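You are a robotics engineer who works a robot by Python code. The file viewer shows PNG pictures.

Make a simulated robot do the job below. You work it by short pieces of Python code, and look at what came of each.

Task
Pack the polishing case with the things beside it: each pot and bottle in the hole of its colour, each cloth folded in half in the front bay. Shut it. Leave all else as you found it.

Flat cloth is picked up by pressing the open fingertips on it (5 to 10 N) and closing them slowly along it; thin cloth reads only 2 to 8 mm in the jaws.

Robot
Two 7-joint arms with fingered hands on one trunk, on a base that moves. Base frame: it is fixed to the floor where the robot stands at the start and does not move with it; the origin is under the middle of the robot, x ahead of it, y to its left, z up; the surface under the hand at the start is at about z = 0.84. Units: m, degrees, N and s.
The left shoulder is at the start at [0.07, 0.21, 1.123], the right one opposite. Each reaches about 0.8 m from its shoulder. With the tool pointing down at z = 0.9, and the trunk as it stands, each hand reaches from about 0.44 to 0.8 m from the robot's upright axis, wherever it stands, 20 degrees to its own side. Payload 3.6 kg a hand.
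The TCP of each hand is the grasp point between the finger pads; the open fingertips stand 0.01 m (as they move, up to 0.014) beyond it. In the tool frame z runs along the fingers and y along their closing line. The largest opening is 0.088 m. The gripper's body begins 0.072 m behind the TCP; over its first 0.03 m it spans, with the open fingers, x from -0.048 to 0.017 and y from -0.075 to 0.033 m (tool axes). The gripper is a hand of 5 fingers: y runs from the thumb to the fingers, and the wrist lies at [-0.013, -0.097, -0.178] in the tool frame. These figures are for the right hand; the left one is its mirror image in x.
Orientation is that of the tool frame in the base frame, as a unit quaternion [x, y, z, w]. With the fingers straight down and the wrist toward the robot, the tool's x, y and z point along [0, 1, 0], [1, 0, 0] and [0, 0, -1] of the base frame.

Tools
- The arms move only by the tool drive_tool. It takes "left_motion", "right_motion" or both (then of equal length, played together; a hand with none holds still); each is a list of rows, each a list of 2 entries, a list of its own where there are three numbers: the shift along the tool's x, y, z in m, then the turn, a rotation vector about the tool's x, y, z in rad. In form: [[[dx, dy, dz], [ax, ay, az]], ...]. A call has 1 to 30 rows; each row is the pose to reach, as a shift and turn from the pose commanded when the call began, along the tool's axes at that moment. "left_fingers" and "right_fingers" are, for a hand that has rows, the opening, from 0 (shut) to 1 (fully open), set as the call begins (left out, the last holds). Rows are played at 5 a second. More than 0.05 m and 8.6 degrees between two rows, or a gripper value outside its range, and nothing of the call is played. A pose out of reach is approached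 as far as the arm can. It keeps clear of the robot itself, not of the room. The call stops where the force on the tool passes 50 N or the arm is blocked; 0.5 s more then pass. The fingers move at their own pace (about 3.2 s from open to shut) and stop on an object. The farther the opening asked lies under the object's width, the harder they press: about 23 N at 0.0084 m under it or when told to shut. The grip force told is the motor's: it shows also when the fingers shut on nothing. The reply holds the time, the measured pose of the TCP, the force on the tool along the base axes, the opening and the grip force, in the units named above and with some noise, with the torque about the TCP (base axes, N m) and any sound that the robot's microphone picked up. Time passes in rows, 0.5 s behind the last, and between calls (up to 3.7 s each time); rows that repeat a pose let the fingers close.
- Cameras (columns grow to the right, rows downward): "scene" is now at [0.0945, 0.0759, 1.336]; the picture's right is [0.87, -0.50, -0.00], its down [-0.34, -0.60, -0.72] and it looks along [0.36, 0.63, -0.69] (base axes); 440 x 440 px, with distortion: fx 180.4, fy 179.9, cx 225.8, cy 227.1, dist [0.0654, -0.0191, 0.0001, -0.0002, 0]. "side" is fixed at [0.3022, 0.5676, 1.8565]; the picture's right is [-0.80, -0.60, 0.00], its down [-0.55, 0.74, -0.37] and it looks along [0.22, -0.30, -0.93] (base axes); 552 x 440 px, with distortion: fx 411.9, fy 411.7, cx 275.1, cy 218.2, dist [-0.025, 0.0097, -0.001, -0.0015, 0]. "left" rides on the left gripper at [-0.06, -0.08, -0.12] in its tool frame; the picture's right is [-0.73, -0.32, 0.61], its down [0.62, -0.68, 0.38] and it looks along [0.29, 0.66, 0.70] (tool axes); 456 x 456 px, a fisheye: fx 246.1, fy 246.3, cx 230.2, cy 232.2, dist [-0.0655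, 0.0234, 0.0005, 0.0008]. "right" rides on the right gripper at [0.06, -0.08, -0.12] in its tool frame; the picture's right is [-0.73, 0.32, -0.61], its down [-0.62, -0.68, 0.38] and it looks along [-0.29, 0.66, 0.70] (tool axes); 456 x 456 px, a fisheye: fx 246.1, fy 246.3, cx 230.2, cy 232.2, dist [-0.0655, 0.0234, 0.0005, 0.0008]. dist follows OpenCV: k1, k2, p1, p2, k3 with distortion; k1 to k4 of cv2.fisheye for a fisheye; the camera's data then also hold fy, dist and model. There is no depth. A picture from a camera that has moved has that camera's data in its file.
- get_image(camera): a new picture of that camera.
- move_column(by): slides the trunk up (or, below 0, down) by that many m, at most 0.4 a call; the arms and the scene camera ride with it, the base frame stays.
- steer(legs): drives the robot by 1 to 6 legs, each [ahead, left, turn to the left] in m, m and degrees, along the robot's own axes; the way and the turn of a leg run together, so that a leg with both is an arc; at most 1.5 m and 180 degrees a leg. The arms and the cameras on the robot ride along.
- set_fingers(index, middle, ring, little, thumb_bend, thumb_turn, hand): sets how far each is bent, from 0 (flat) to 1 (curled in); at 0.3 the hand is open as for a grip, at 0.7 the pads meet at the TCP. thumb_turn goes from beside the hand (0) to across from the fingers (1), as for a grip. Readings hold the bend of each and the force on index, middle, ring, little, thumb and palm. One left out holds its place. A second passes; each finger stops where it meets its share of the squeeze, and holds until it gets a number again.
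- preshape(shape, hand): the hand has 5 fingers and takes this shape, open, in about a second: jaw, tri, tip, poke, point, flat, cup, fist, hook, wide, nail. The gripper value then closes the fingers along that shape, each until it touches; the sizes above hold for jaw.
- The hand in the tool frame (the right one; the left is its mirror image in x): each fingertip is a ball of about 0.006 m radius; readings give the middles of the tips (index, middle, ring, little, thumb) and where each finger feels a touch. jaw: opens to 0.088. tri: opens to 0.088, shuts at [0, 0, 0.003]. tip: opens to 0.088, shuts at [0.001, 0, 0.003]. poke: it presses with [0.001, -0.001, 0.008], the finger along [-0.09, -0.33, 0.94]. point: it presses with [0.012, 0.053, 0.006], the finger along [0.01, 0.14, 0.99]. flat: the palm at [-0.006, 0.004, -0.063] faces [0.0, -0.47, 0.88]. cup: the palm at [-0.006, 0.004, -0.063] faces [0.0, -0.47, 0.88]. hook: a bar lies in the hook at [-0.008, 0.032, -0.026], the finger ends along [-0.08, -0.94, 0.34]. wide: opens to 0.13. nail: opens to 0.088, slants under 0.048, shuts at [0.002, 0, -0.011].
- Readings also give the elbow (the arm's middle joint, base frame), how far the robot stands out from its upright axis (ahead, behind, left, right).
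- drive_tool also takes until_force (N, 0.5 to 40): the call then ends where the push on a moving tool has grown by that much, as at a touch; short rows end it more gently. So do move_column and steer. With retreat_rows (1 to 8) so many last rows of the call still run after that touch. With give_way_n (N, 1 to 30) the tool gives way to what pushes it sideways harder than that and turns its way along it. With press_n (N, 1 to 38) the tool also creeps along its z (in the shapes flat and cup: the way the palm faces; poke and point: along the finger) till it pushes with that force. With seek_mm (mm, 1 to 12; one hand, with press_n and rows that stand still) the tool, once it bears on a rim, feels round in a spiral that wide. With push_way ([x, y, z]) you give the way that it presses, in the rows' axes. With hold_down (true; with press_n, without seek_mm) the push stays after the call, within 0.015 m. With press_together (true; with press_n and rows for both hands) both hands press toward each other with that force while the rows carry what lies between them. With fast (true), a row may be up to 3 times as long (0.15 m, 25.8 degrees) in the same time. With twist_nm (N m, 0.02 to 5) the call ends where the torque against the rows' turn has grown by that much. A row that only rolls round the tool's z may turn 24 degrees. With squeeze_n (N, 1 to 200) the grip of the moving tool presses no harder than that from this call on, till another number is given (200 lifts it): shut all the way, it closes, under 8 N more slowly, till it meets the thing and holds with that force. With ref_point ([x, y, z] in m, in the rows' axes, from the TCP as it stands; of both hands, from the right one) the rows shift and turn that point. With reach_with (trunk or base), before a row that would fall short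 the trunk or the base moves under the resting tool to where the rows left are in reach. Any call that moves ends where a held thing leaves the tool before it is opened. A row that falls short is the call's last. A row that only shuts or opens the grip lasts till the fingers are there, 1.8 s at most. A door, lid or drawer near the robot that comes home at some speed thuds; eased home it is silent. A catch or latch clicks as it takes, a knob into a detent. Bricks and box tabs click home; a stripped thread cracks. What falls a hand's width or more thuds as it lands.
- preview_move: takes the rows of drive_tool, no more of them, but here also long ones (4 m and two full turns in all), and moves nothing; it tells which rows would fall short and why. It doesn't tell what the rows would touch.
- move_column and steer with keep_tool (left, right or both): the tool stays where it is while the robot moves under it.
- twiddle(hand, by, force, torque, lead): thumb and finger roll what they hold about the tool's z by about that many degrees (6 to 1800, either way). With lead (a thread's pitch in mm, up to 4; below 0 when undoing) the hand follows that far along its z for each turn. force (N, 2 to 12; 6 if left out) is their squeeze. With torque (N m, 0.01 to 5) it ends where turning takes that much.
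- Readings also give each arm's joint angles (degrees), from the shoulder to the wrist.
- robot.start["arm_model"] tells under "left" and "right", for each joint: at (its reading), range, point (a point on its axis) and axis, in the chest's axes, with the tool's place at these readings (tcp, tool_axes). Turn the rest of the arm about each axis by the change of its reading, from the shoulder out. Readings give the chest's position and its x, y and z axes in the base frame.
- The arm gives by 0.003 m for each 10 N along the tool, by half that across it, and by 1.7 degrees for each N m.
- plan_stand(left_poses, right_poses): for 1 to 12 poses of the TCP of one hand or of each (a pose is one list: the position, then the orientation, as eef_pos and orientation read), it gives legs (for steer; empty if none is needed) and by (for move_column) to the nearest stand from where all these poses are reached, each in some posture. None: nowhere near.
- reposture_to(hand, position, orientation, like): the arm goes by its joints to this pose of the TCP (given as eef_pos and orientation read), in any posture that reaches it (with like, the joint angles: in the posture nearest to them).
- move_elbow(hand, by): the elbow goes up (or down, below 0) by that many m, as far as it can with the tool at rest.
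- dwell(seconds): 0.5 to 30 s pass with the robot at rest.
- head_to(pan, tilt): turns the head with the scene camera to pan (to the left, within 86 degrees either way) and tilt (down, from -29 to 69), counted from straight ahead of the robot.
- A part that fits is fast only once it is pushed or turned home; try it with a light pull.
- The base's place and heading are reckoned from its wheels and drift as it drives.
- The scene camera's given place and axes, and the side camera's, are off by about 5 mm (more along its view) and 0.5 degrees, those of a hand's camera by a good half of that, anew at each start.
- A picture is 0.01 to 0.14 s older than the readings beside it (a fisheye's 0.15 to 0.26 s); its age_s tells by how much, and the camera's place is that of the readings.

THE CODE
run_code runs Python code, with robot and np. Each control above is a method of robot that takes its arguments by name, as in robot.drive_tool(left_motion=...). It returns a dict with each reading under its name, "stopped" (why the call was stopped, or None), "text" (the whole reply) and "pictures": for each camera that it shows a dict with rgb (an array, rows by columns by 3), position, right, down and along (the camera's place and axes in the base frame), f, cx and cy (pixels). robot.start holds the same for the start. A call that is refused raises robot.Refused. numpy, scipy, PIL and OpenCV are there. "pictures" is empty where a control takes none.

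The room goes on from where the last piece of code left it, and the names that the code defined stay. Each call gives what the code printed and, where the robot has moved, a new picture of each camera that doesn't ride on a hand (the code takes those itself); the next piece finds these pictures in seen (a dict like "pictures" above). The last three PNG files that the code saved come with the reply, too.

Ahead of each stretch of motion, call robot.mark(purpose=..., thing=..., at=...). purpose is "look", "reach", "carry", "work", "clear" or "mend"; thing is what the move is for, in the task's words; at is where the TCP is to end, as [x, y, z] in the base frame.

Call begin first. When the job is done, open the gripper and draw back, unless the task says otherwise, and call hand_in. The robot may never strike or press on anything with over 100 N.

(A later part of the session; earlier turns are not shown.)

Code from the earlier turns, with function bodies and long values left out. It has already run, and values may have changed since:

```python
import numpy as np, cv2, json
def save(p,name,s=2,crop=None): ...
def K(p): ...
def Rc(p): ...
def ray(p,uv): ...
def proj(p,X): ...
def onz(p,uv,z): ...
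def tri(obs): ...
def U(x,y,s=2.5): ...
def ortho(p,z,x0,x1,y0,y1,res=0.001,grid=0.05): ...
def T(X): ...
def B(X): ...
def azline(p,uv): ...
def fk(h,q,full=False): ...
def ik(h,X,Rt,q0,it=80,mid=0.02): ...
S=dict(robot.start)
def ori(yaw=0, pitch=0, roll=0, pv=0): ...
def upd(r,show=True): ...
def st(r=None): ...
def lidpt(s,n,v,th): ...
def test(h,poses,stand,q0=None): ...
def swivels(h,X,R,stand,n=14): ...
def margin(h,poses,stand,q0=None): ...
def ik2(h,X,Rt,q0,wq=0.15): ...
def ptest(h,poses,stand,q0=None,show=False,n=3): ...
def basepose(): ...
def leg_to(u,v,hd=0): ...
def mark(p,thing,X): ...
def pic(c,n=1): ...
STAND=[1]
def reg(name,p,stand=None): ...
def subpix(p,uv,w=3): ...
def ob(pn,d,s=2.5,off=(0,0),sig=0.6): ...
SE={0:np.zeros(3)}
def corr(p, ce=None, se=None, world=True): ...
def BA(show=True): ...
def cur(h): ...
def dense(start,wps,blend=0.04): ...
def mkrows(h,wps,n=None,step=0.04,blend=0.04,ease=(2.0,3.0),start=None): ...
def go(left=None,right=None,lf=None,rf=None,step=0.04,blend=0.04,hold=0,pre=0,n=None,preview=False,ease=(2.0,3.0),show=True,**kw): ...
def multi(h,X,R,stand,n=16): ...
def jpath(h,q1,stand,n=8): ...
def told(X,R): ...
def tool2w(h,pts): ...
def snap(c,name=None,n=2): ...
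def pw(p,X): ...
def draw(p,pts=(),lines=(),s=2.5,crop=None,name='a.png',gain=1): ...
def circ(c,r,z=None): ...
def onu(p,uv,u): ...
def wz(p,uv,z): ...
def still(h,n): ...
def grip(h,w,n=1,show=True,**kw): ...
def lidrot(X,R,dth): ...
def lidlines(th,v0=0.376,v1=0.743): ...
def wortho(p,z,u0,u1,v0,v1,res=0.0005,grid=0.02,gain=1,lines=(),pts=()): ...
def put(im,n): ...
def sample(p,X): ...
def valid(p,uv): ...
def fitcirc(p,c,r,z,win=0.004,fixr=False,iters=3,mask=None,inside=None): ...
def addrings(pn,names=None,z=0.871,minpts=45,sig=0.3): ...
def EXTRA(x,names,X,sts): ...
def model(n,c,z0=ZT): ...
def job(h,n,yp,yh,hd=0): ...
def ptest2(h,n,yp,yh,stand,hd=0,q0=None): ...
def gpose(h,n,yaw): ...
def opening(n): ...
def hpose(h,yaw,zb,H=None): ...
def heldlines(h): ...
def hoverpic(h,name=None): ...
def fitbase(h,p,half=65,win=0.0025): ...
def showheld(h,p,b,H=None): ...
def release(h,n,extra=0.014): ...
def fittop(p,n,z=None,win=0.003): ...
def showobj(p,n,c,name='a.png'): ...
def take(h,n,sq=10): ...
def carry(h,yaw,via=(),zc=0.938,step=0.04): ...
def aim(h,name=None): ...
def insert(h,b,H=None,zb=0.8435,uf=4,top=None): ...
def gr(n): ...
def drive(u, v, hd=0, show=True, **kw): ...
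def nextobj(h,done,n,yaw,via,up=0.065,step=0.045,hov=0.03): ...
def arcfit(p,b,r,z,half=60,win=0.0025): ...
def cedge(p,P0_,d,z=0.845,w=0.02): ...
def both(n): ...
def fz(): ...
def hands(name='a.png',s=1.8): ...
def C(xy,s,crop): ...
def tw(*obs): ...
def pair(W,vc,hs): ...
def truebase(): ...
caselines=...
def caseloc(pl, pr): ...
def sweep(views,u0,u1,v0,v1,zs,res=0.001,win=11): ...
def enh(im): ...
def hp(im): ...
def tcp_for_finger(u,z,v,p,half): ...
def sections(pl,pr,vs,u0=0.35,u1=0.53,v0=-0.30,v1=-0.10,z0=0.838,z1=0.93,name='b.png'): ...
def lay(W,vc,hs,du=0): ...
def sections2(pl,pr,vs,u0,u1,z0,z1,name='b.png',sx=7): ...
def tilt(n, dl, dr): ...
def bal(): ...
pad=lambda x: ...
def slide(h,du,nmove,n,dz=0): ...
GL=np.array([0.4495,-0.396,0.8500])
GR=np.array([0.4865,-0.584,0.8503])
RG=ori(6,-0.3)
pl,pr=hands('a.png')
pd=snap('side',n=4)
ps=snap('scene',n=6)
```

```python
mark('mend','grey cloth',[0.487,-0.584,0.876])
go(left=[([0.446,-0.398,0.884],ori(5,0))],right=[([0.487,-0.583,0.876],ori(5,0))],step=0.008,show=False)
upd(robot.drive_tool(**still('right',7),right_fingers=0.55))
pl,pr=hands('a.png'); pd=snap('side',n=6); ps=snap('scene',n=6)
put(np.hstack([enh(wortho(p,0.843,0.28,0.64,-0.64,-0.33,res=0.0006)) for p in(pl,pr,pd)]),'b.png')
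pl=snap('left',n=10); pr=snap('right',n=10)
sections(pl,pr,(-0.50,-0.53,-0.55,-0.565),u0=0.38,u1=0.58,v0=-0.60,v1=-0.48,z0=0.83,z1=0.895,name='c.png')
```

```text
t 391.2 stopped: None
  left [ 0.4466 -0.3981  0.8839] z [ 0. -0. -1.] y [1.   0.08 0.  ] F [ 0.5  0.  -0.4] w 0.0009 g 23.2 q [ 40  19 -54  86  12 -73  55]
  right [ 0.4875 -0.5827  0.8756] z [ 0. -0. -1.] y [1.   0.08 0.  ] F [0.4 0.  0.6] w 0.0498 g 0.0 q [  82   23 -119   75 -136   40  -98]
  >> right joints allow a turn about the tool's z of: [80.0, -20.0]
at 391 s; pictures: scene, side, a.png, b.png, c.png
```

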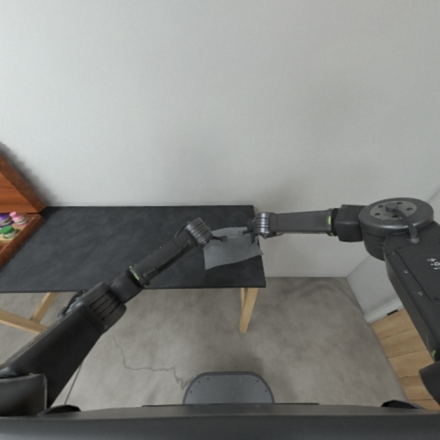

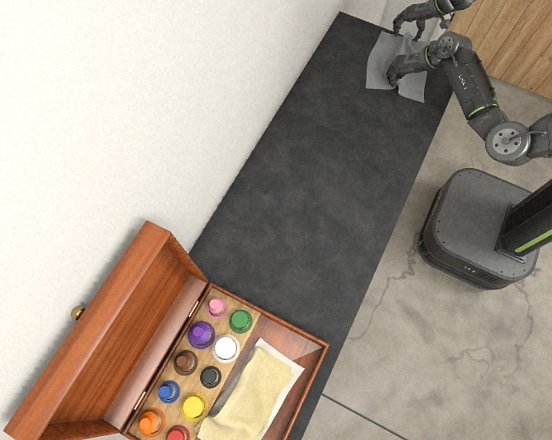

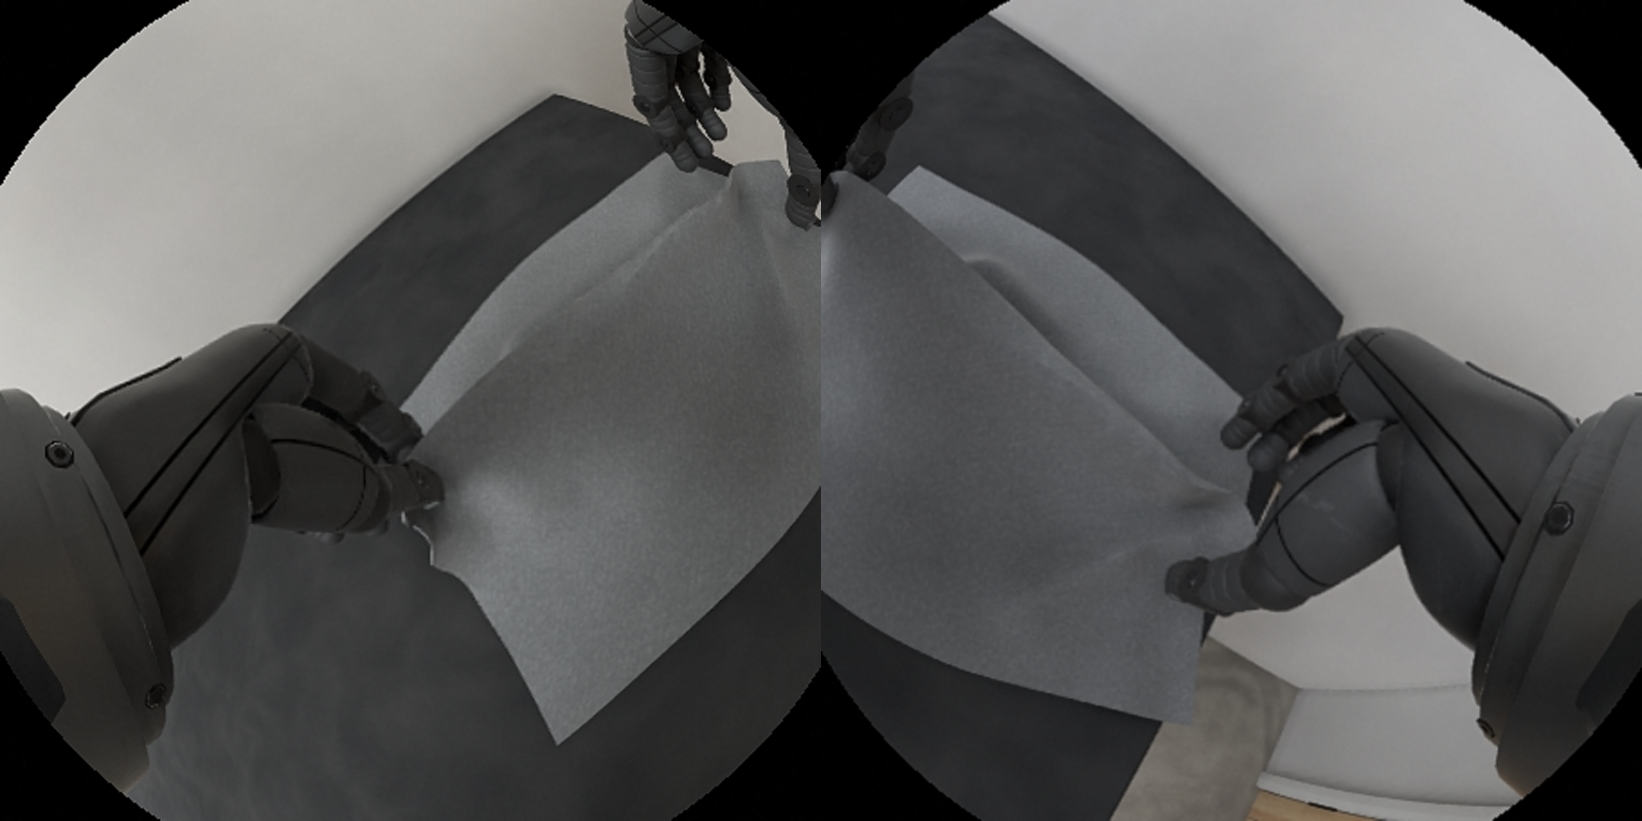

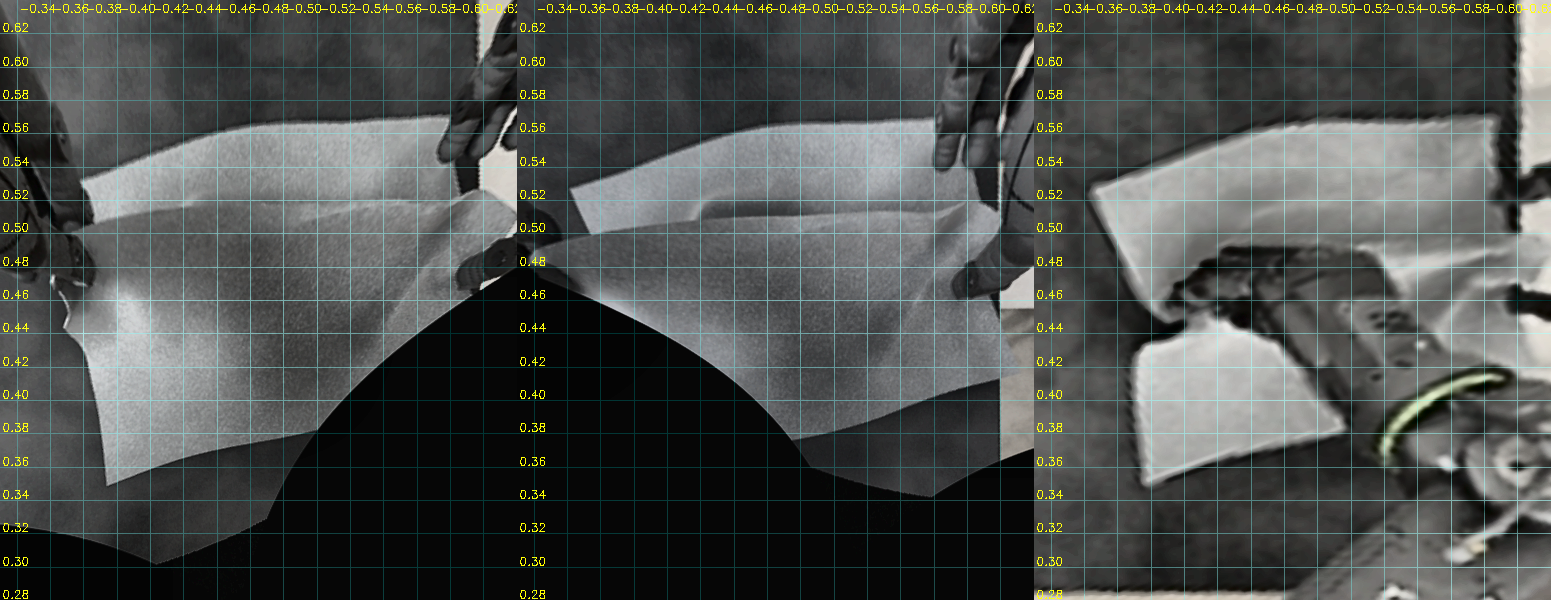

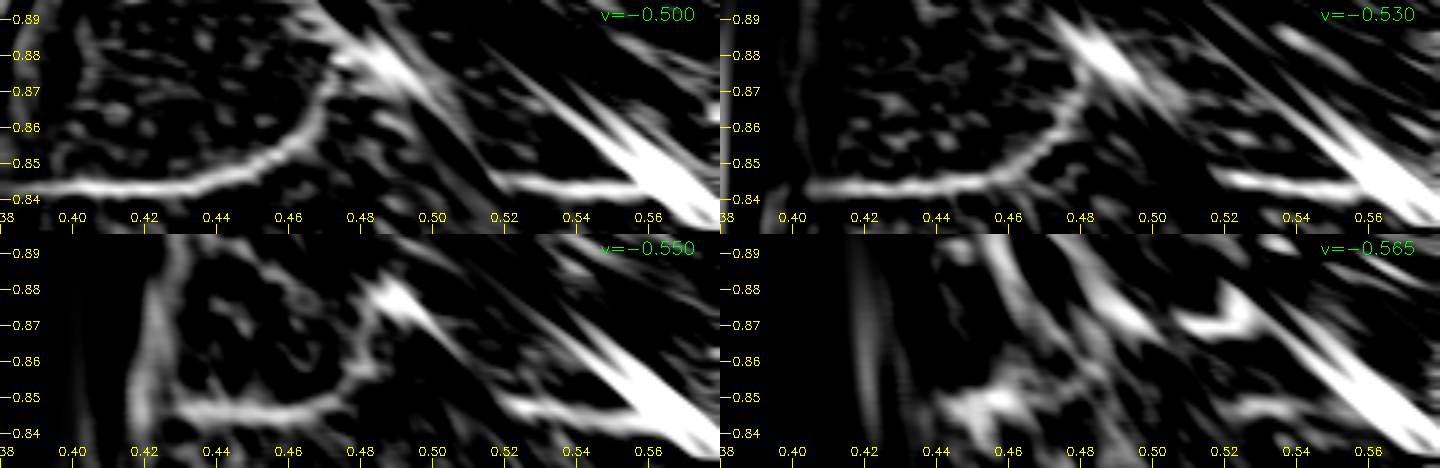

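```python
mark('mend','grey cloth',[0.485,-0.580,0.856])
go(right=[([0.490,-0.580,0.8555],ori(5,0))],step=0.008,show=False)
go(right=[([0.485,-0.5805,0.856],ori(5,0))],n=8,ease=(0,0),hold=2,rf=0,squeeze_n=25)
print(S['right_fingertips'])
pl,pr=hands('a.png'); pd=snap('side',n=6); ps=snap('scene',n=6)
put(np.hstack([enh(wortho(p,0.843,0.28,0.64,-0.64,-0.33,res=0.0006)) for p in(pl,pr,pd)]),'b.png')
```

```text
t 396.7 stopped: None
  left [ 0.4466 -0.398   0.8839] z [ 0. -0. -1.] y [1.   0.08 0.  ] F [ 0.5 -0.2 -0.2] w 0.0009 g 23.2 q [ 40  19 -54  86  12 -73  55]
  right [ 0.4855 -0.5808  0.8564] z [ 0.  0. -1.] y [1.   0.08 0.  ] F [ 0.2 -0.6  1.1] w 0.0 g 23.2 q [  79   22 -119   72 -137   39  -98]
  >> right joints allow a turn about the tool's z of: [80.0, -20.0]
[[0.0061, 0.0056, 0.0043], [-0.0093, 0.0064, 0.0051], [-0.0233, -0.0021, 0.0], [-0.036, -0.0004, -0.0098], [-0.0007, -0.0048, 0.0036]]
at 397 s; pictures: scene, side, a.png, b.png
```

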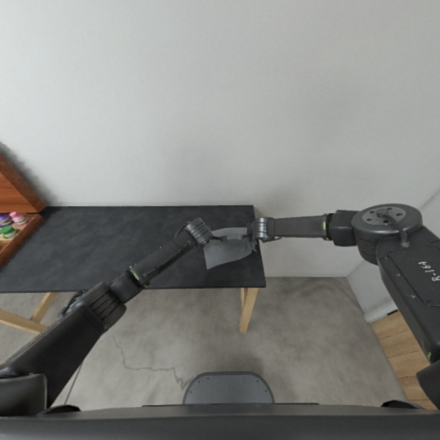

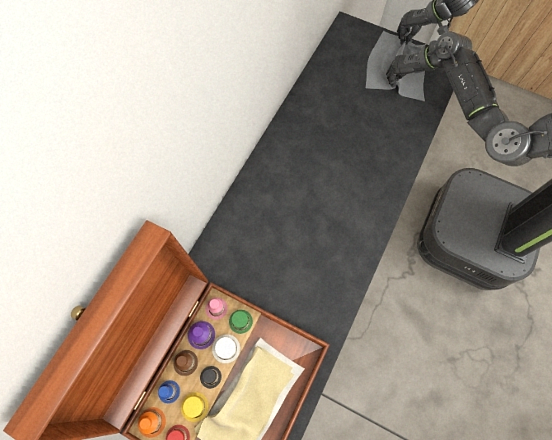

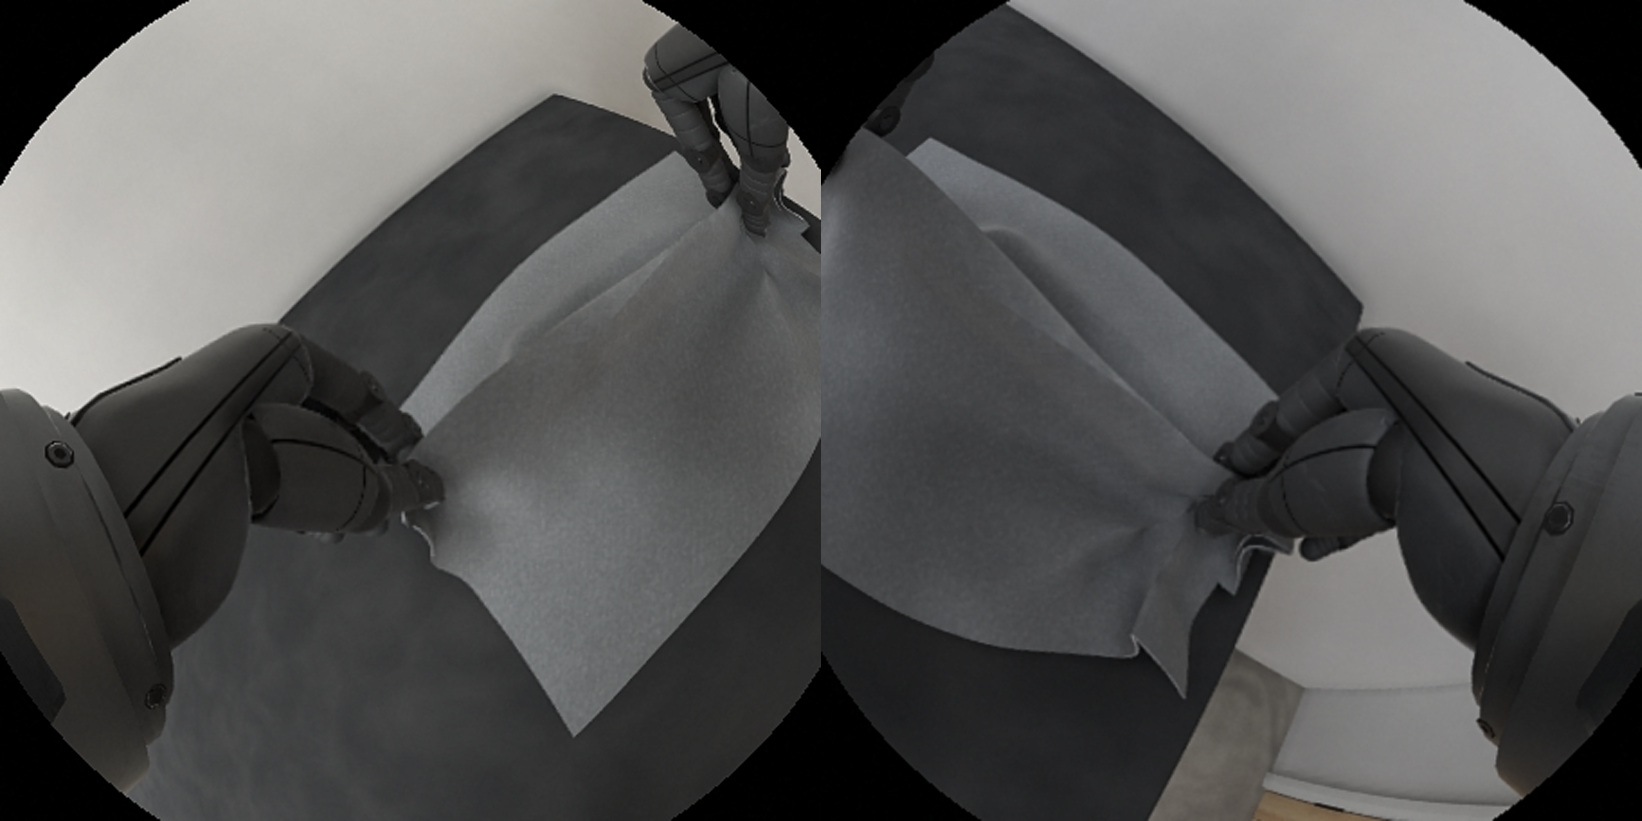

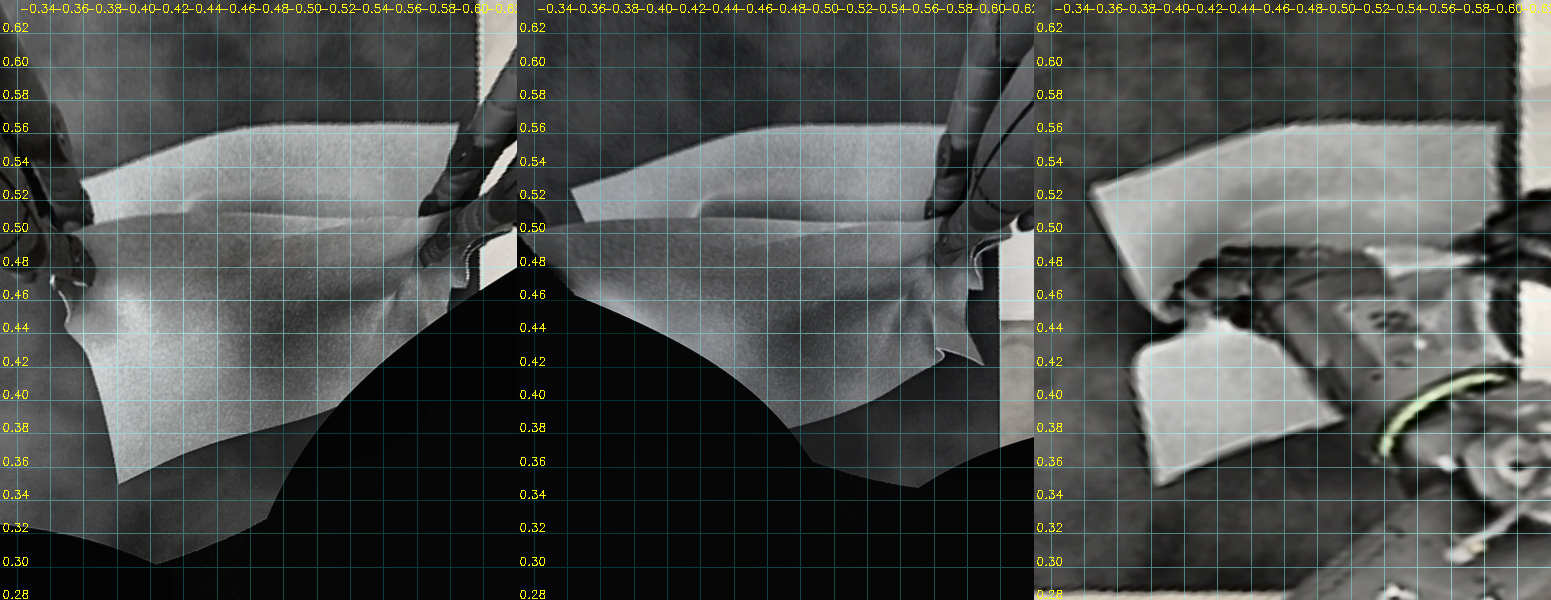

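```python
mark('carry','grey cloth',[0.43,-0.398,1.0])
XL=cur('left')[0]; XR=cur('right')[0]; print(np.linalg.norm(XL-XR))
go(left=[([0.448,-0.398,0.93],ori(4,0)),([0.43,-0.396,1.005],ori(0,3))],right=[([0.478,-0.580,0.895],ori(4,0)),([0.43,-0.580,0.968],ori(0,3))],step=0.013)
pl,pr=hands('a.png'); pd=snap('side',n=8); ps=snap('scene',n=8)
put(np.hstack([draw(pd,s=8,crop=(370,5,470,115),name=None,gain=1.2),draw(ps,s=8,crop=(175,180,285,290),name=None,gain=1.4)]),'b.png')
```

```text
0.18886169542816258
t 399.7 stopped: None
  left [ 0.4295 -0.3962  1.005 ] z [ 0.05 -0.   -1.  ] y [1.   0.   0.05] F [ 0.4  0.1 -0.7] w 0.0009 g 23.0 q [ 63  32 -73 104  32 -81  67]
  right [ 0.4299 -0.5801  0.9683] z [ 0.05  0.   -1.  ] y [1.   0.01 0.05] F [ 1.  -0.1  0.2] w 0.0 g 23.3 q [  93   32 -118  103 -139   58  -86]
  >> left joints allow a turn about the tool's z of: [130.0, -90.0] | right joints allow a turn about the tool's z of: [90.0, -40.0]
at 400 s; pictures: scene, side, a.png, b.png
```

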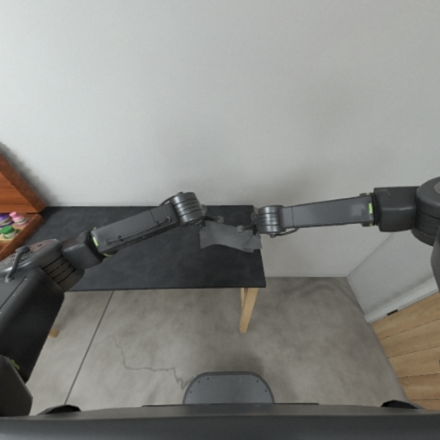

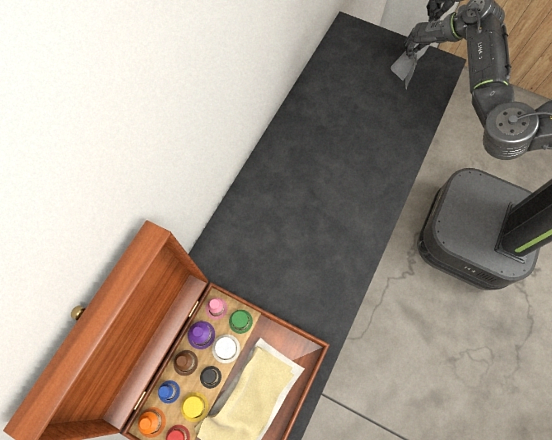

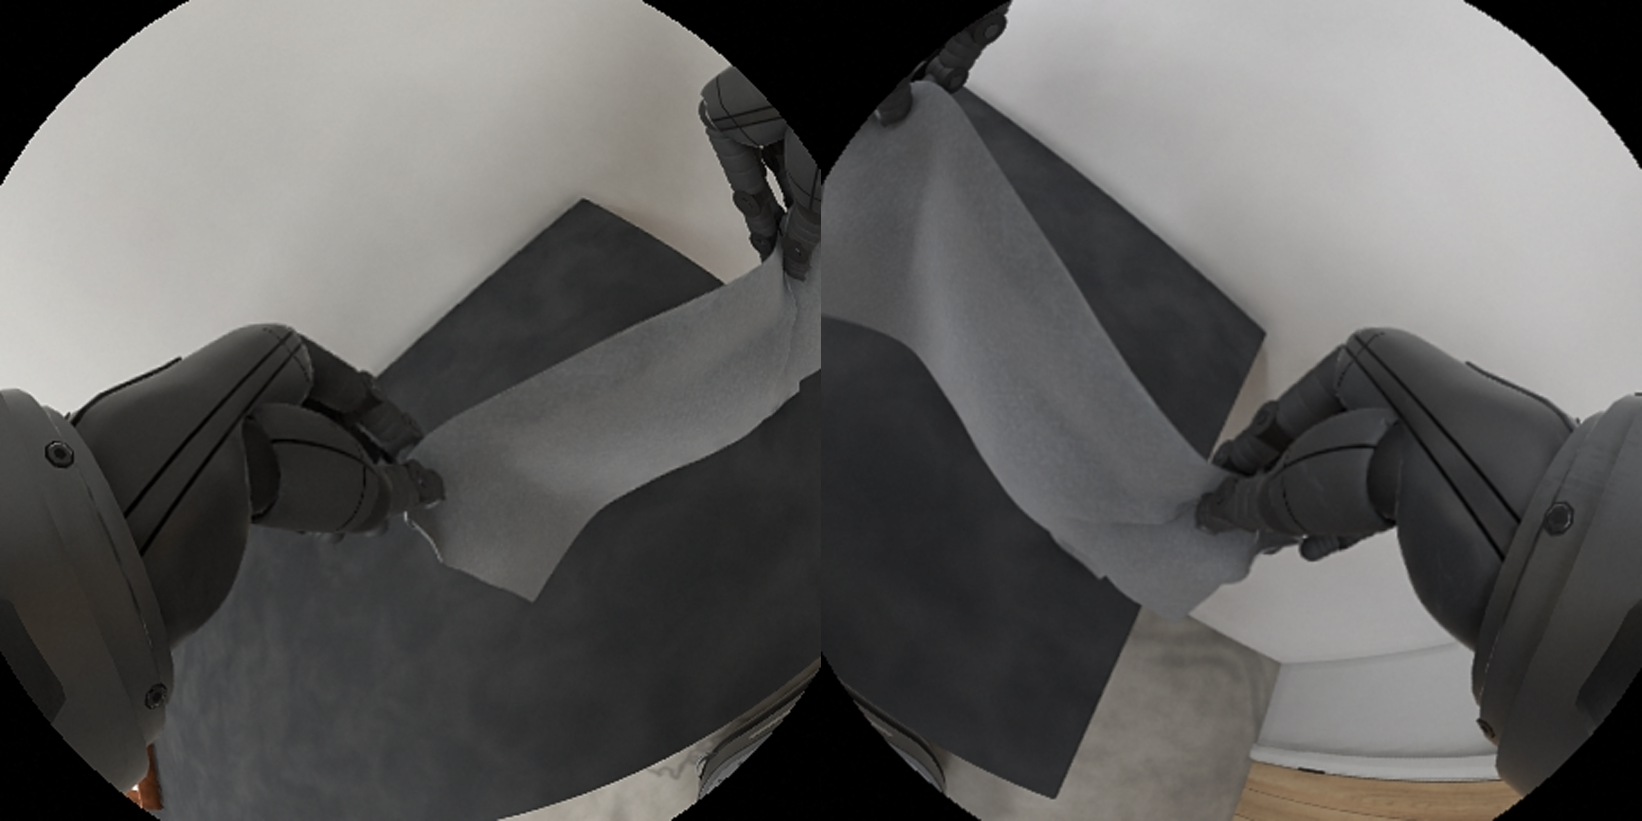

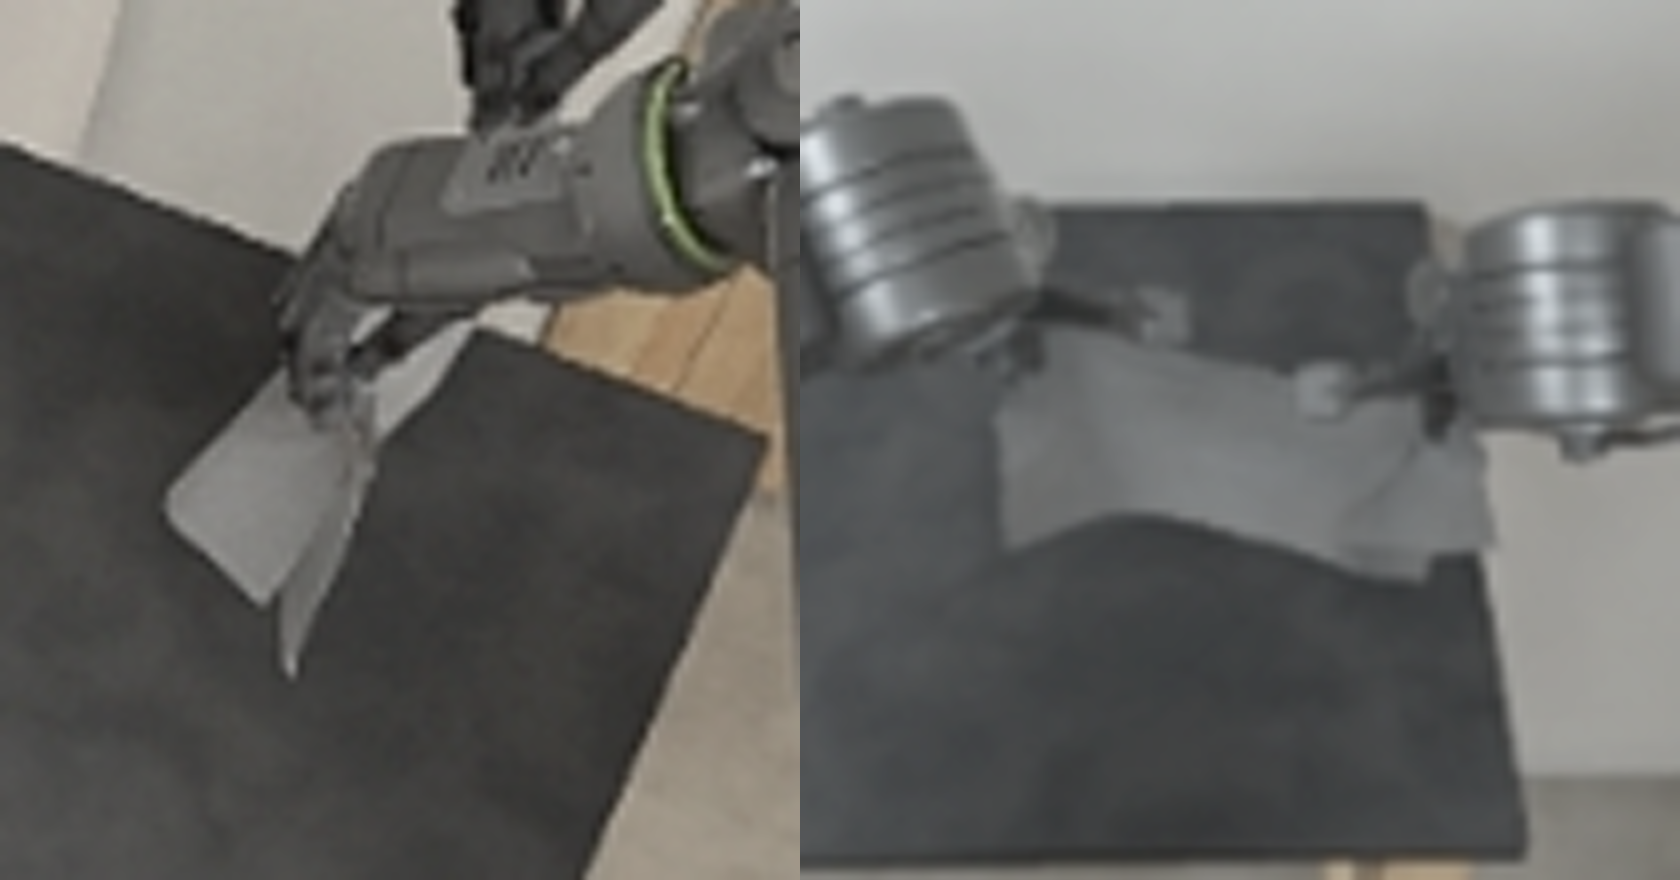

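```python
cD=(370,5); cSc=(175,180)
print('nearL',tw((pd,C((292,680),8,cD)),(ps,C((205,552),8,cSc)),(pl,U(532,602,1.8))))
print('farL ray',[wz(pd,C((265,610),8,cD),z).round(3) for z in(0.88,0.89,0.90,0.91,0.92)])
print('far bulge',[wz(pd,C((165,510),8,cD),z).round(3) for z in(0.88,0.89,0.90,0.91,0.92)])
print('nearR',tw((ps,C((695,550),8,cSc)),(pr,U(1185-821,618,1.8))))
print('farR',tw((ps,C((625,582),8,cSc)),(pr,U(1100-821,580,1.8)),(pl,U(797,392,1.8))))
pl=snap('left',n=10); pr=snap('right',n=10)
put(np.hstack([enh(draw(pl,s=6,crop=(340,120,456,280),name=None)),enh(draw(pr,s=6,crop=(100,220,270,380),name=None))]),'a.png')
```

```text
nearL (array([ 0.413 , -0.3748,  0.8893]), [0.0006, 0.0002, 0.0004])
farL ray [array([ 0.433, -0.409,  0.88 ]), array([ 0.432, -0.399,  0.89 ]), array([ 0.432, -0.39 ,  0.9  ]), array([ 0.432, -0.38 ,  0.91 ]), array([ 0.431, -0.371,  0.92 ])]
far bulge [array([ 0.483, -0.435,  0.88 ]), array([ 0.482, -0.426,  0.89 ]), array([ 0.481, -0.416,  0.9  ]), array([ 0.48 , -0.406,  0.91 ]), array([ 0.479, -0.396,  0.92 ])]
nearR (array([ 0.407 , -0.6158,  0.9023]), [0.0032, 0.0032])
farR (array([ 0.4204, -0.5868,  0.8495]), [0.0006, 0.0011, 0.001])
at 400 s; pictures: a.png
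```

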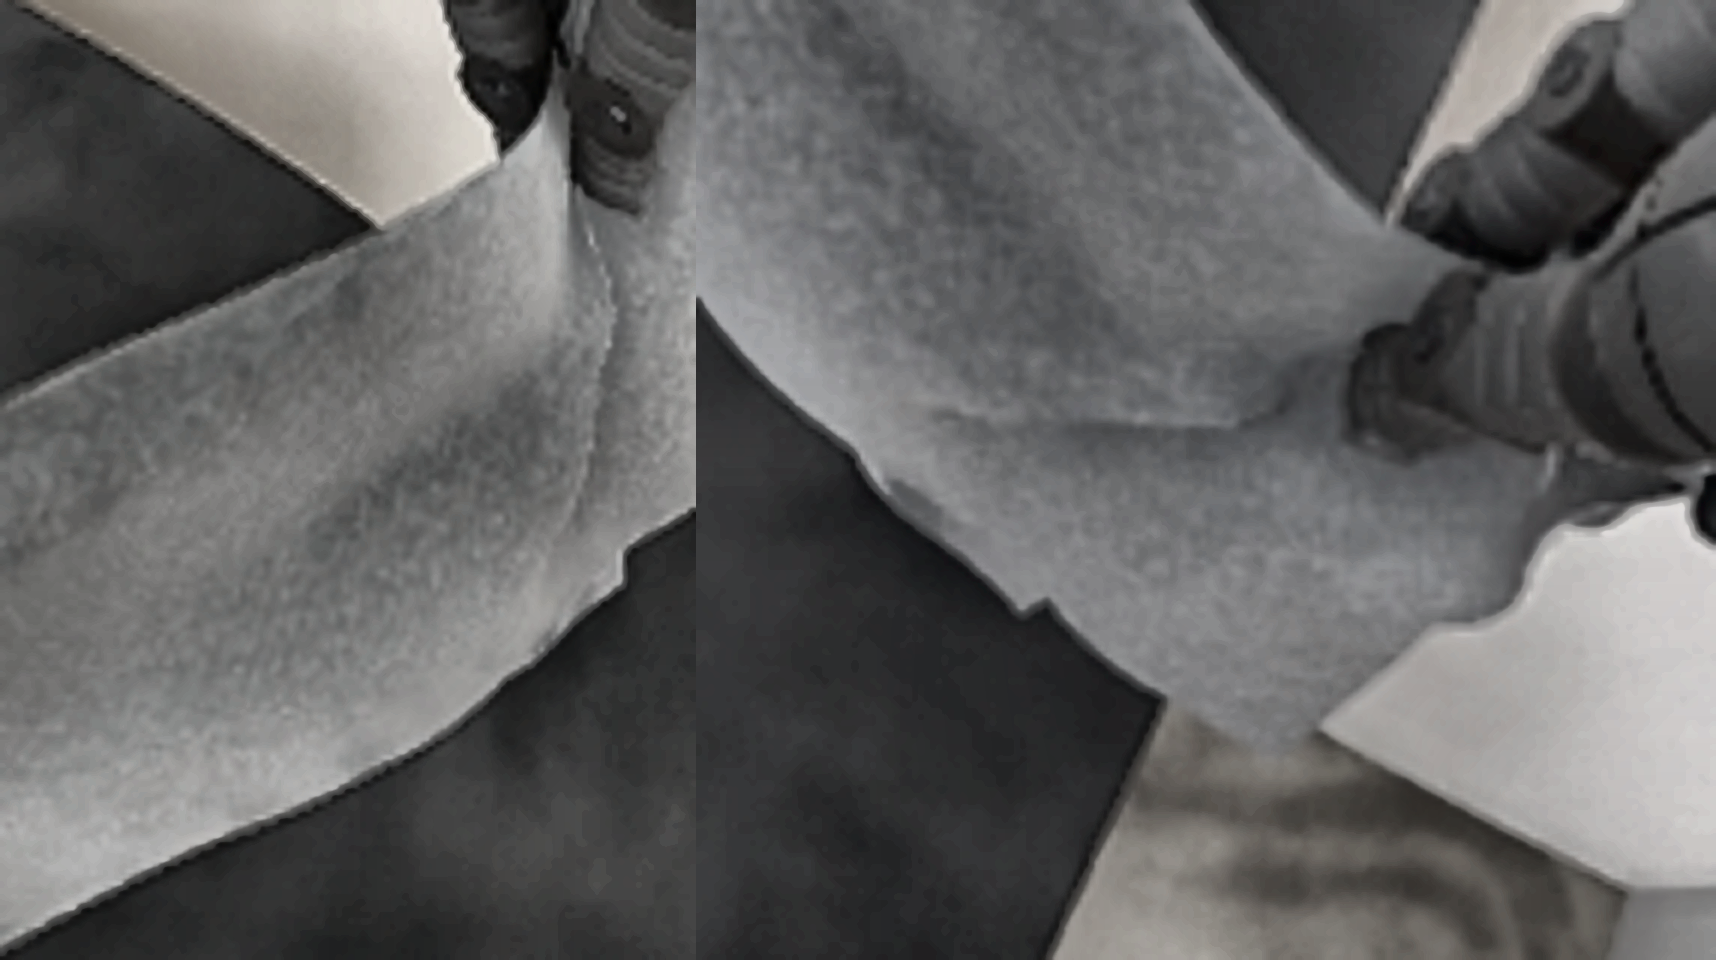

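```python
tb=truebase(); print(tb); vc=(cur('left')[0][1]+cur('right')[0][1])/2; hs=0.092
W0=[(0.295,1.04,0.295,1.04,0.0,6)]
W1=[(0.268,1.005,0.268,1.005,0.0,7),(0.265,0.966,0.265,0.966,0.0,7),(0.33,0.958,0.33,0.958,0,5),(0.392,0.936,0.392,0.936,0,2),(0.43,0.912,0.43,0.912,0,1),(0.456,0.890,0.456,0.886,0,2)]
du=tb[0]+0.22
r=go(**lay(W0+W1,vc,hs,du=du),step=0.03,blend=0.015,preview=True)
print(robot.start['arm_model']['left'] if False else [j['range'] for j in robot.start['arm_model']['left']['joints']] if 'joints' in robot.start['arm_model']['left'] else robot.start['arm_model']['left'].keys())
```

```text
[-0.1392 -0.4827  0.4694]
15 rows: every row is in reach
left fingertips at the last pose, as now bent (base frame): [[0.62, -0.302, 0.889], [0.611, -0.289, 0.888], [0.607, -0.276, 0.891], [0.606, -0.263, 0.901], [0.609, -0.301, 0.89]]
right fingertips at the last pose, as now bent (base frame): [[0.638, -0.475, 0.882], [0.64, -0.49, 0.881], [0.635, -0.505, 0.886], [0.638, -0.518, 0.896], [0.629, -0.483, 0.882]]
dict_keys(['at', 'range', 'point', 'axis', 'slides', 'tcp', 'tool_axes'])
at 400 s; pictures: scene, side
```

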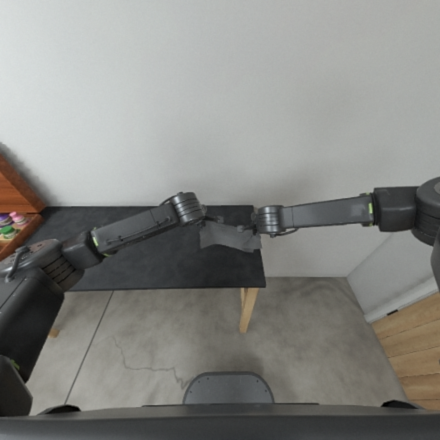

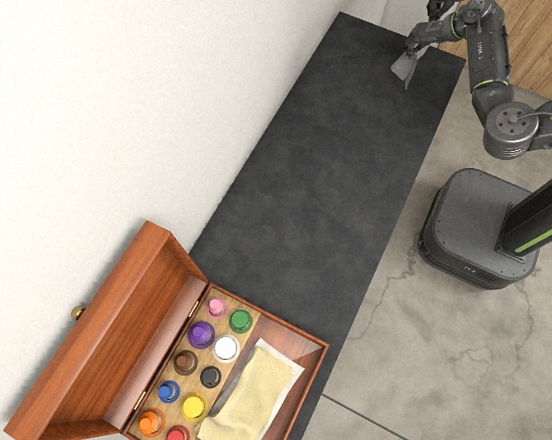

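```python
mark('carry','grey cloth',[0.31,0.66,1.035])
go(left=[([0.39,vc+hs,1.035],ori(0,6))],right=[([0.39,vc-hs,1.035],ori(0,6))],step=0.016,show=False)
drive(-0.22,truebase()[1]+0.565-vc,0)
pl,pr=hands('a.png')
put(np.hstack([draw(pl,lines=caselines(),s=1.8,name=None),draw(pr,lines=caselines(),s=1.8,name=None)]),'a.png')
d=caseloc(pl,pr)
```

```text
t 408.3 stopped: None
  left [0.3104 0.6137 1.0353] z [ 0.11 -0.   -0.99] y [ 0.99 -0.01  0.11] F [ 0.6  0.8 -0.3] w 0.0009 g 23.4 q [ 78  38 -90 117  36 -81  83]
  right [0.3078 0.4297 1.0347] z [ 0.1  -0.   -0.99] y [ 0.99 -0.02  0.1 ] F [ 0.6 -0.6 -0.3] w 0.0 g 22.5 q [ 101   37 -115  118 -138   69  -82]
[-0.201   0.5372 -0.3   ]
numpy/_core/fromnumeric.py:3860: RuntimeWarning: Mean of empty slice.
  return _methods._mean(a, axis=axis, dtype=dtype,
numpy/_core/_methods.py:144: RuntimeWarning: invalid value encountered in scalar divide
  ret = ret.dtype.type(ret / rcount)
numpy/_core/_methods.py:222: RuntimeWarning: Degrees of freedom <= 0 for slice
  ret = _var(a, axis=axis, dtype=dtype, out=out, ddof=ddof,
numpy/_core/_methods.py:180: RuntimeWarning: invalid value encountered in divide
  arrmean = um.true_divide(arrmean, div, out=arrmean,
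numpy/_core/_methods.py:214: RuntimeWarning: invalid value encountered in scalar divide
  ret = ret.dtype.type(ret / rcount)
rings 0 nan nan
at 409 s; pictures: scene, side, a.png
```

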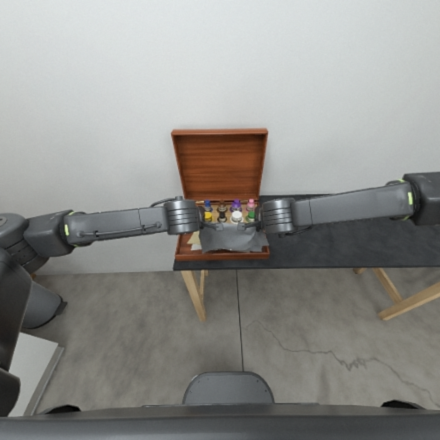

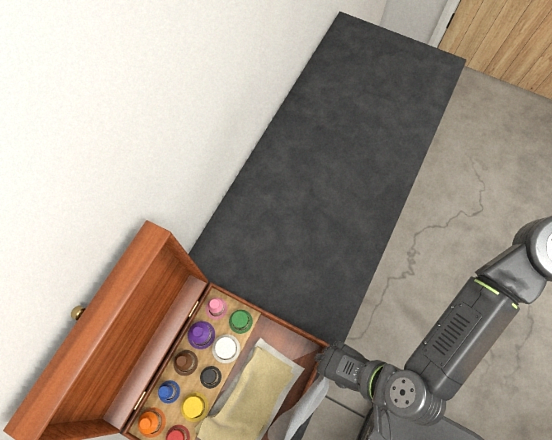

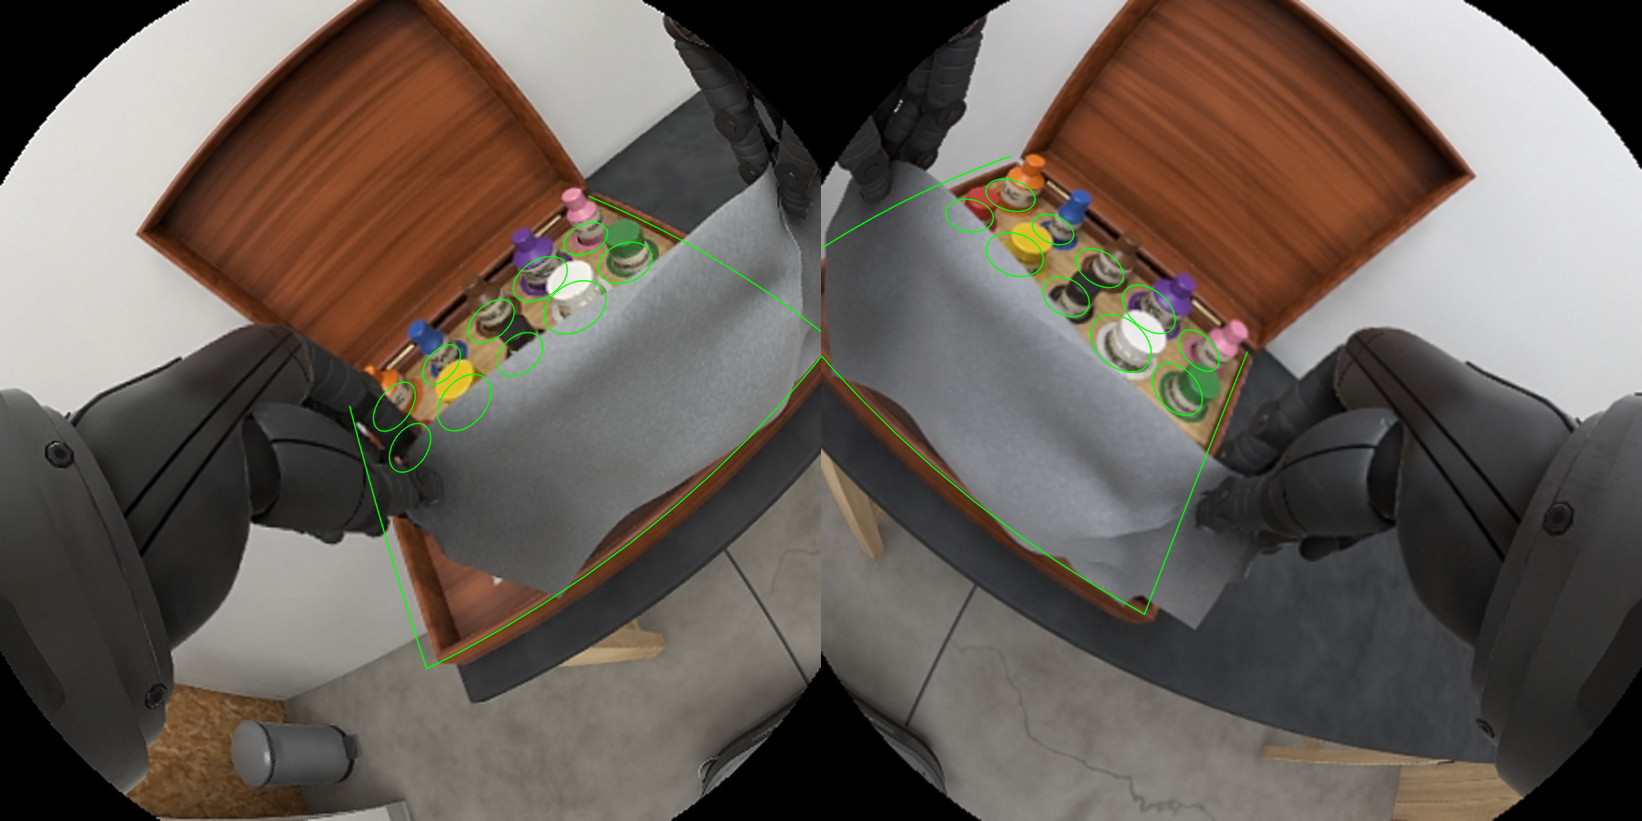

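```python
a=wz(pl,U(443,665,1.8),0.882)-[0.310,0.743,0.882]; b=wz(pr,U(1157-821,615,1.8),0.882)-[0.310,0.376,0.882]; print(a,b)
SE[STAND[0]][:2]-=B([0.002,-0.011,0])[:2]
d=caseloc(pl,pr)
if np.all(np.isfinite(d)): SE[STAND[0]][:2]-=B([d[0],d[1],0])[:2]
print(cur('left')[0],cur('right')[0],truebase())
put(np.hstack([draw(pl,lines=caselines(),s=1.8,name=None),draw(pr,lines=caselines(),s=1.8,name=None)]),'a.png')
```

```text
[-0.0045 -0.0148  0.    ] [ 0.005  -0.0104  0.    ]
rings 1 [-4.1  1.7] [0. 0.]
[0.3125 0.623  1.0353] [0.31   0.439  1.0347] [-0.2137  0.5406 -0.2306]
at 409 s; pictures: a.png
```

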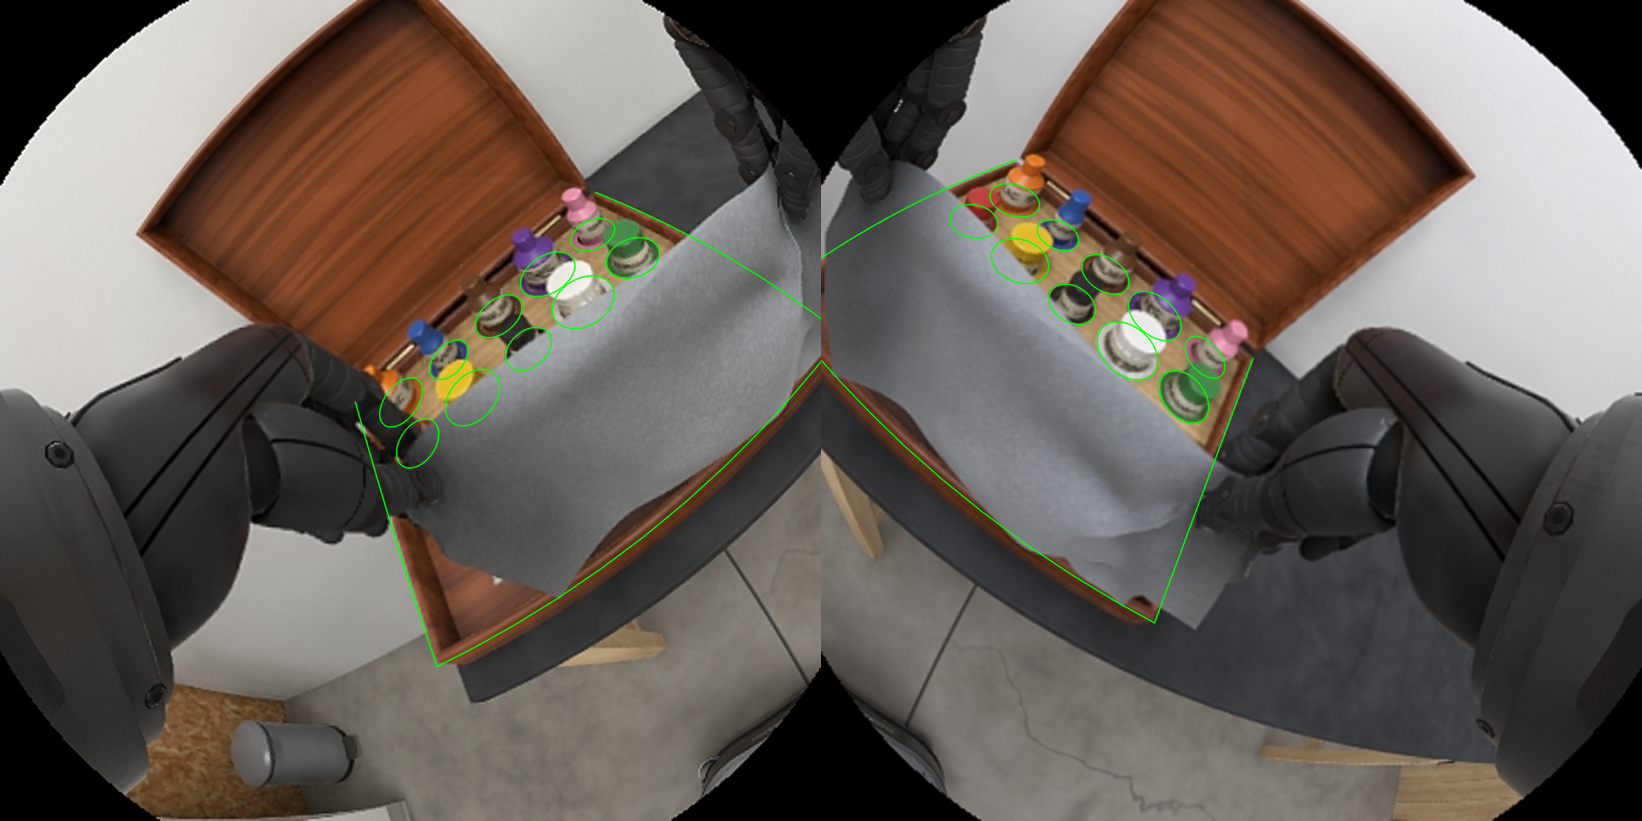

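```python
W1=[(0.260,1.01,0.266,1.01,-0.008,7),(0.256,0.966,0.264,0.966,0.0,7),(0.33,0.958,0.33,0.958,0,5),(0.392,0.936,0.392,0.936,0,2),(0.418,0.920,0.418,0.920,0,1)]
r=go(**lay(W1,0.570,hs),step=0.015,blend=0.015,preview=True)
if 'every row' in r['text']:
    mark('carry','grey cloth',[0.455,0.662,0.89])
    go(**lay(W1,0.570,hs),step=0.015,blend=0.015)
    pl,pr=hands('a.png'); pd=snap('side',n=4); ps=snap('scene',n=4)
    put(np.hstack([draw(pd,s=5,crop=(170,290,360,440),name=None),draw(ps,s=7.5,crop=(165,180,285,280),name=None)]),'b.png')
    caseloc(pl,pr)
```

```text
21 rows: every row is in reach
left fingertips at the last pose, as now bent (base frame): [[0.338, 0.715, 0.917], [0.327, 0.728, 0.917], [0.324, 0.742, 0.92], [0.323, 0.755, 0.93], [0.327, 0.717, 0.919]]
right fingertips at the last pose, as now bent (base frame): [[0.356, 0.543, 0.916], [0.357, 0.528, 0.915], [0.353, 0.513, 0.92], [0.356, 0.501, 0.93], [0.347, 0.535, 0.916]]
t 413.3 stopped: None
  left [0.4184 0.6632 0.9196] z [ 0.02 -0.   -1.  ] y [ 1.   -0.    0.02] F [ 0.3  0.2 -0.1] w 0.0009 g 23.2 q [  83   28 -111   80   45  -48   78]
  right [0.4177 0.4792 0.9197] z [ 0.02  0.   -1.  ] y [1.   0.   0.02] F [ 0.4 -0.3  1. ] w 0.0 g 23.2 q [  87   17 -119   76 -130   47  -95]
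  >> left joints allow a turn about the tool's z of: [30.0, -80.0] | right joints allow a turn about the tool's z of: [70.0, -30.0]
rings 6 [-0.8  1. ] [0.4 0.4]
at 413 s; pictures: scene, side, a.png, b.png
```

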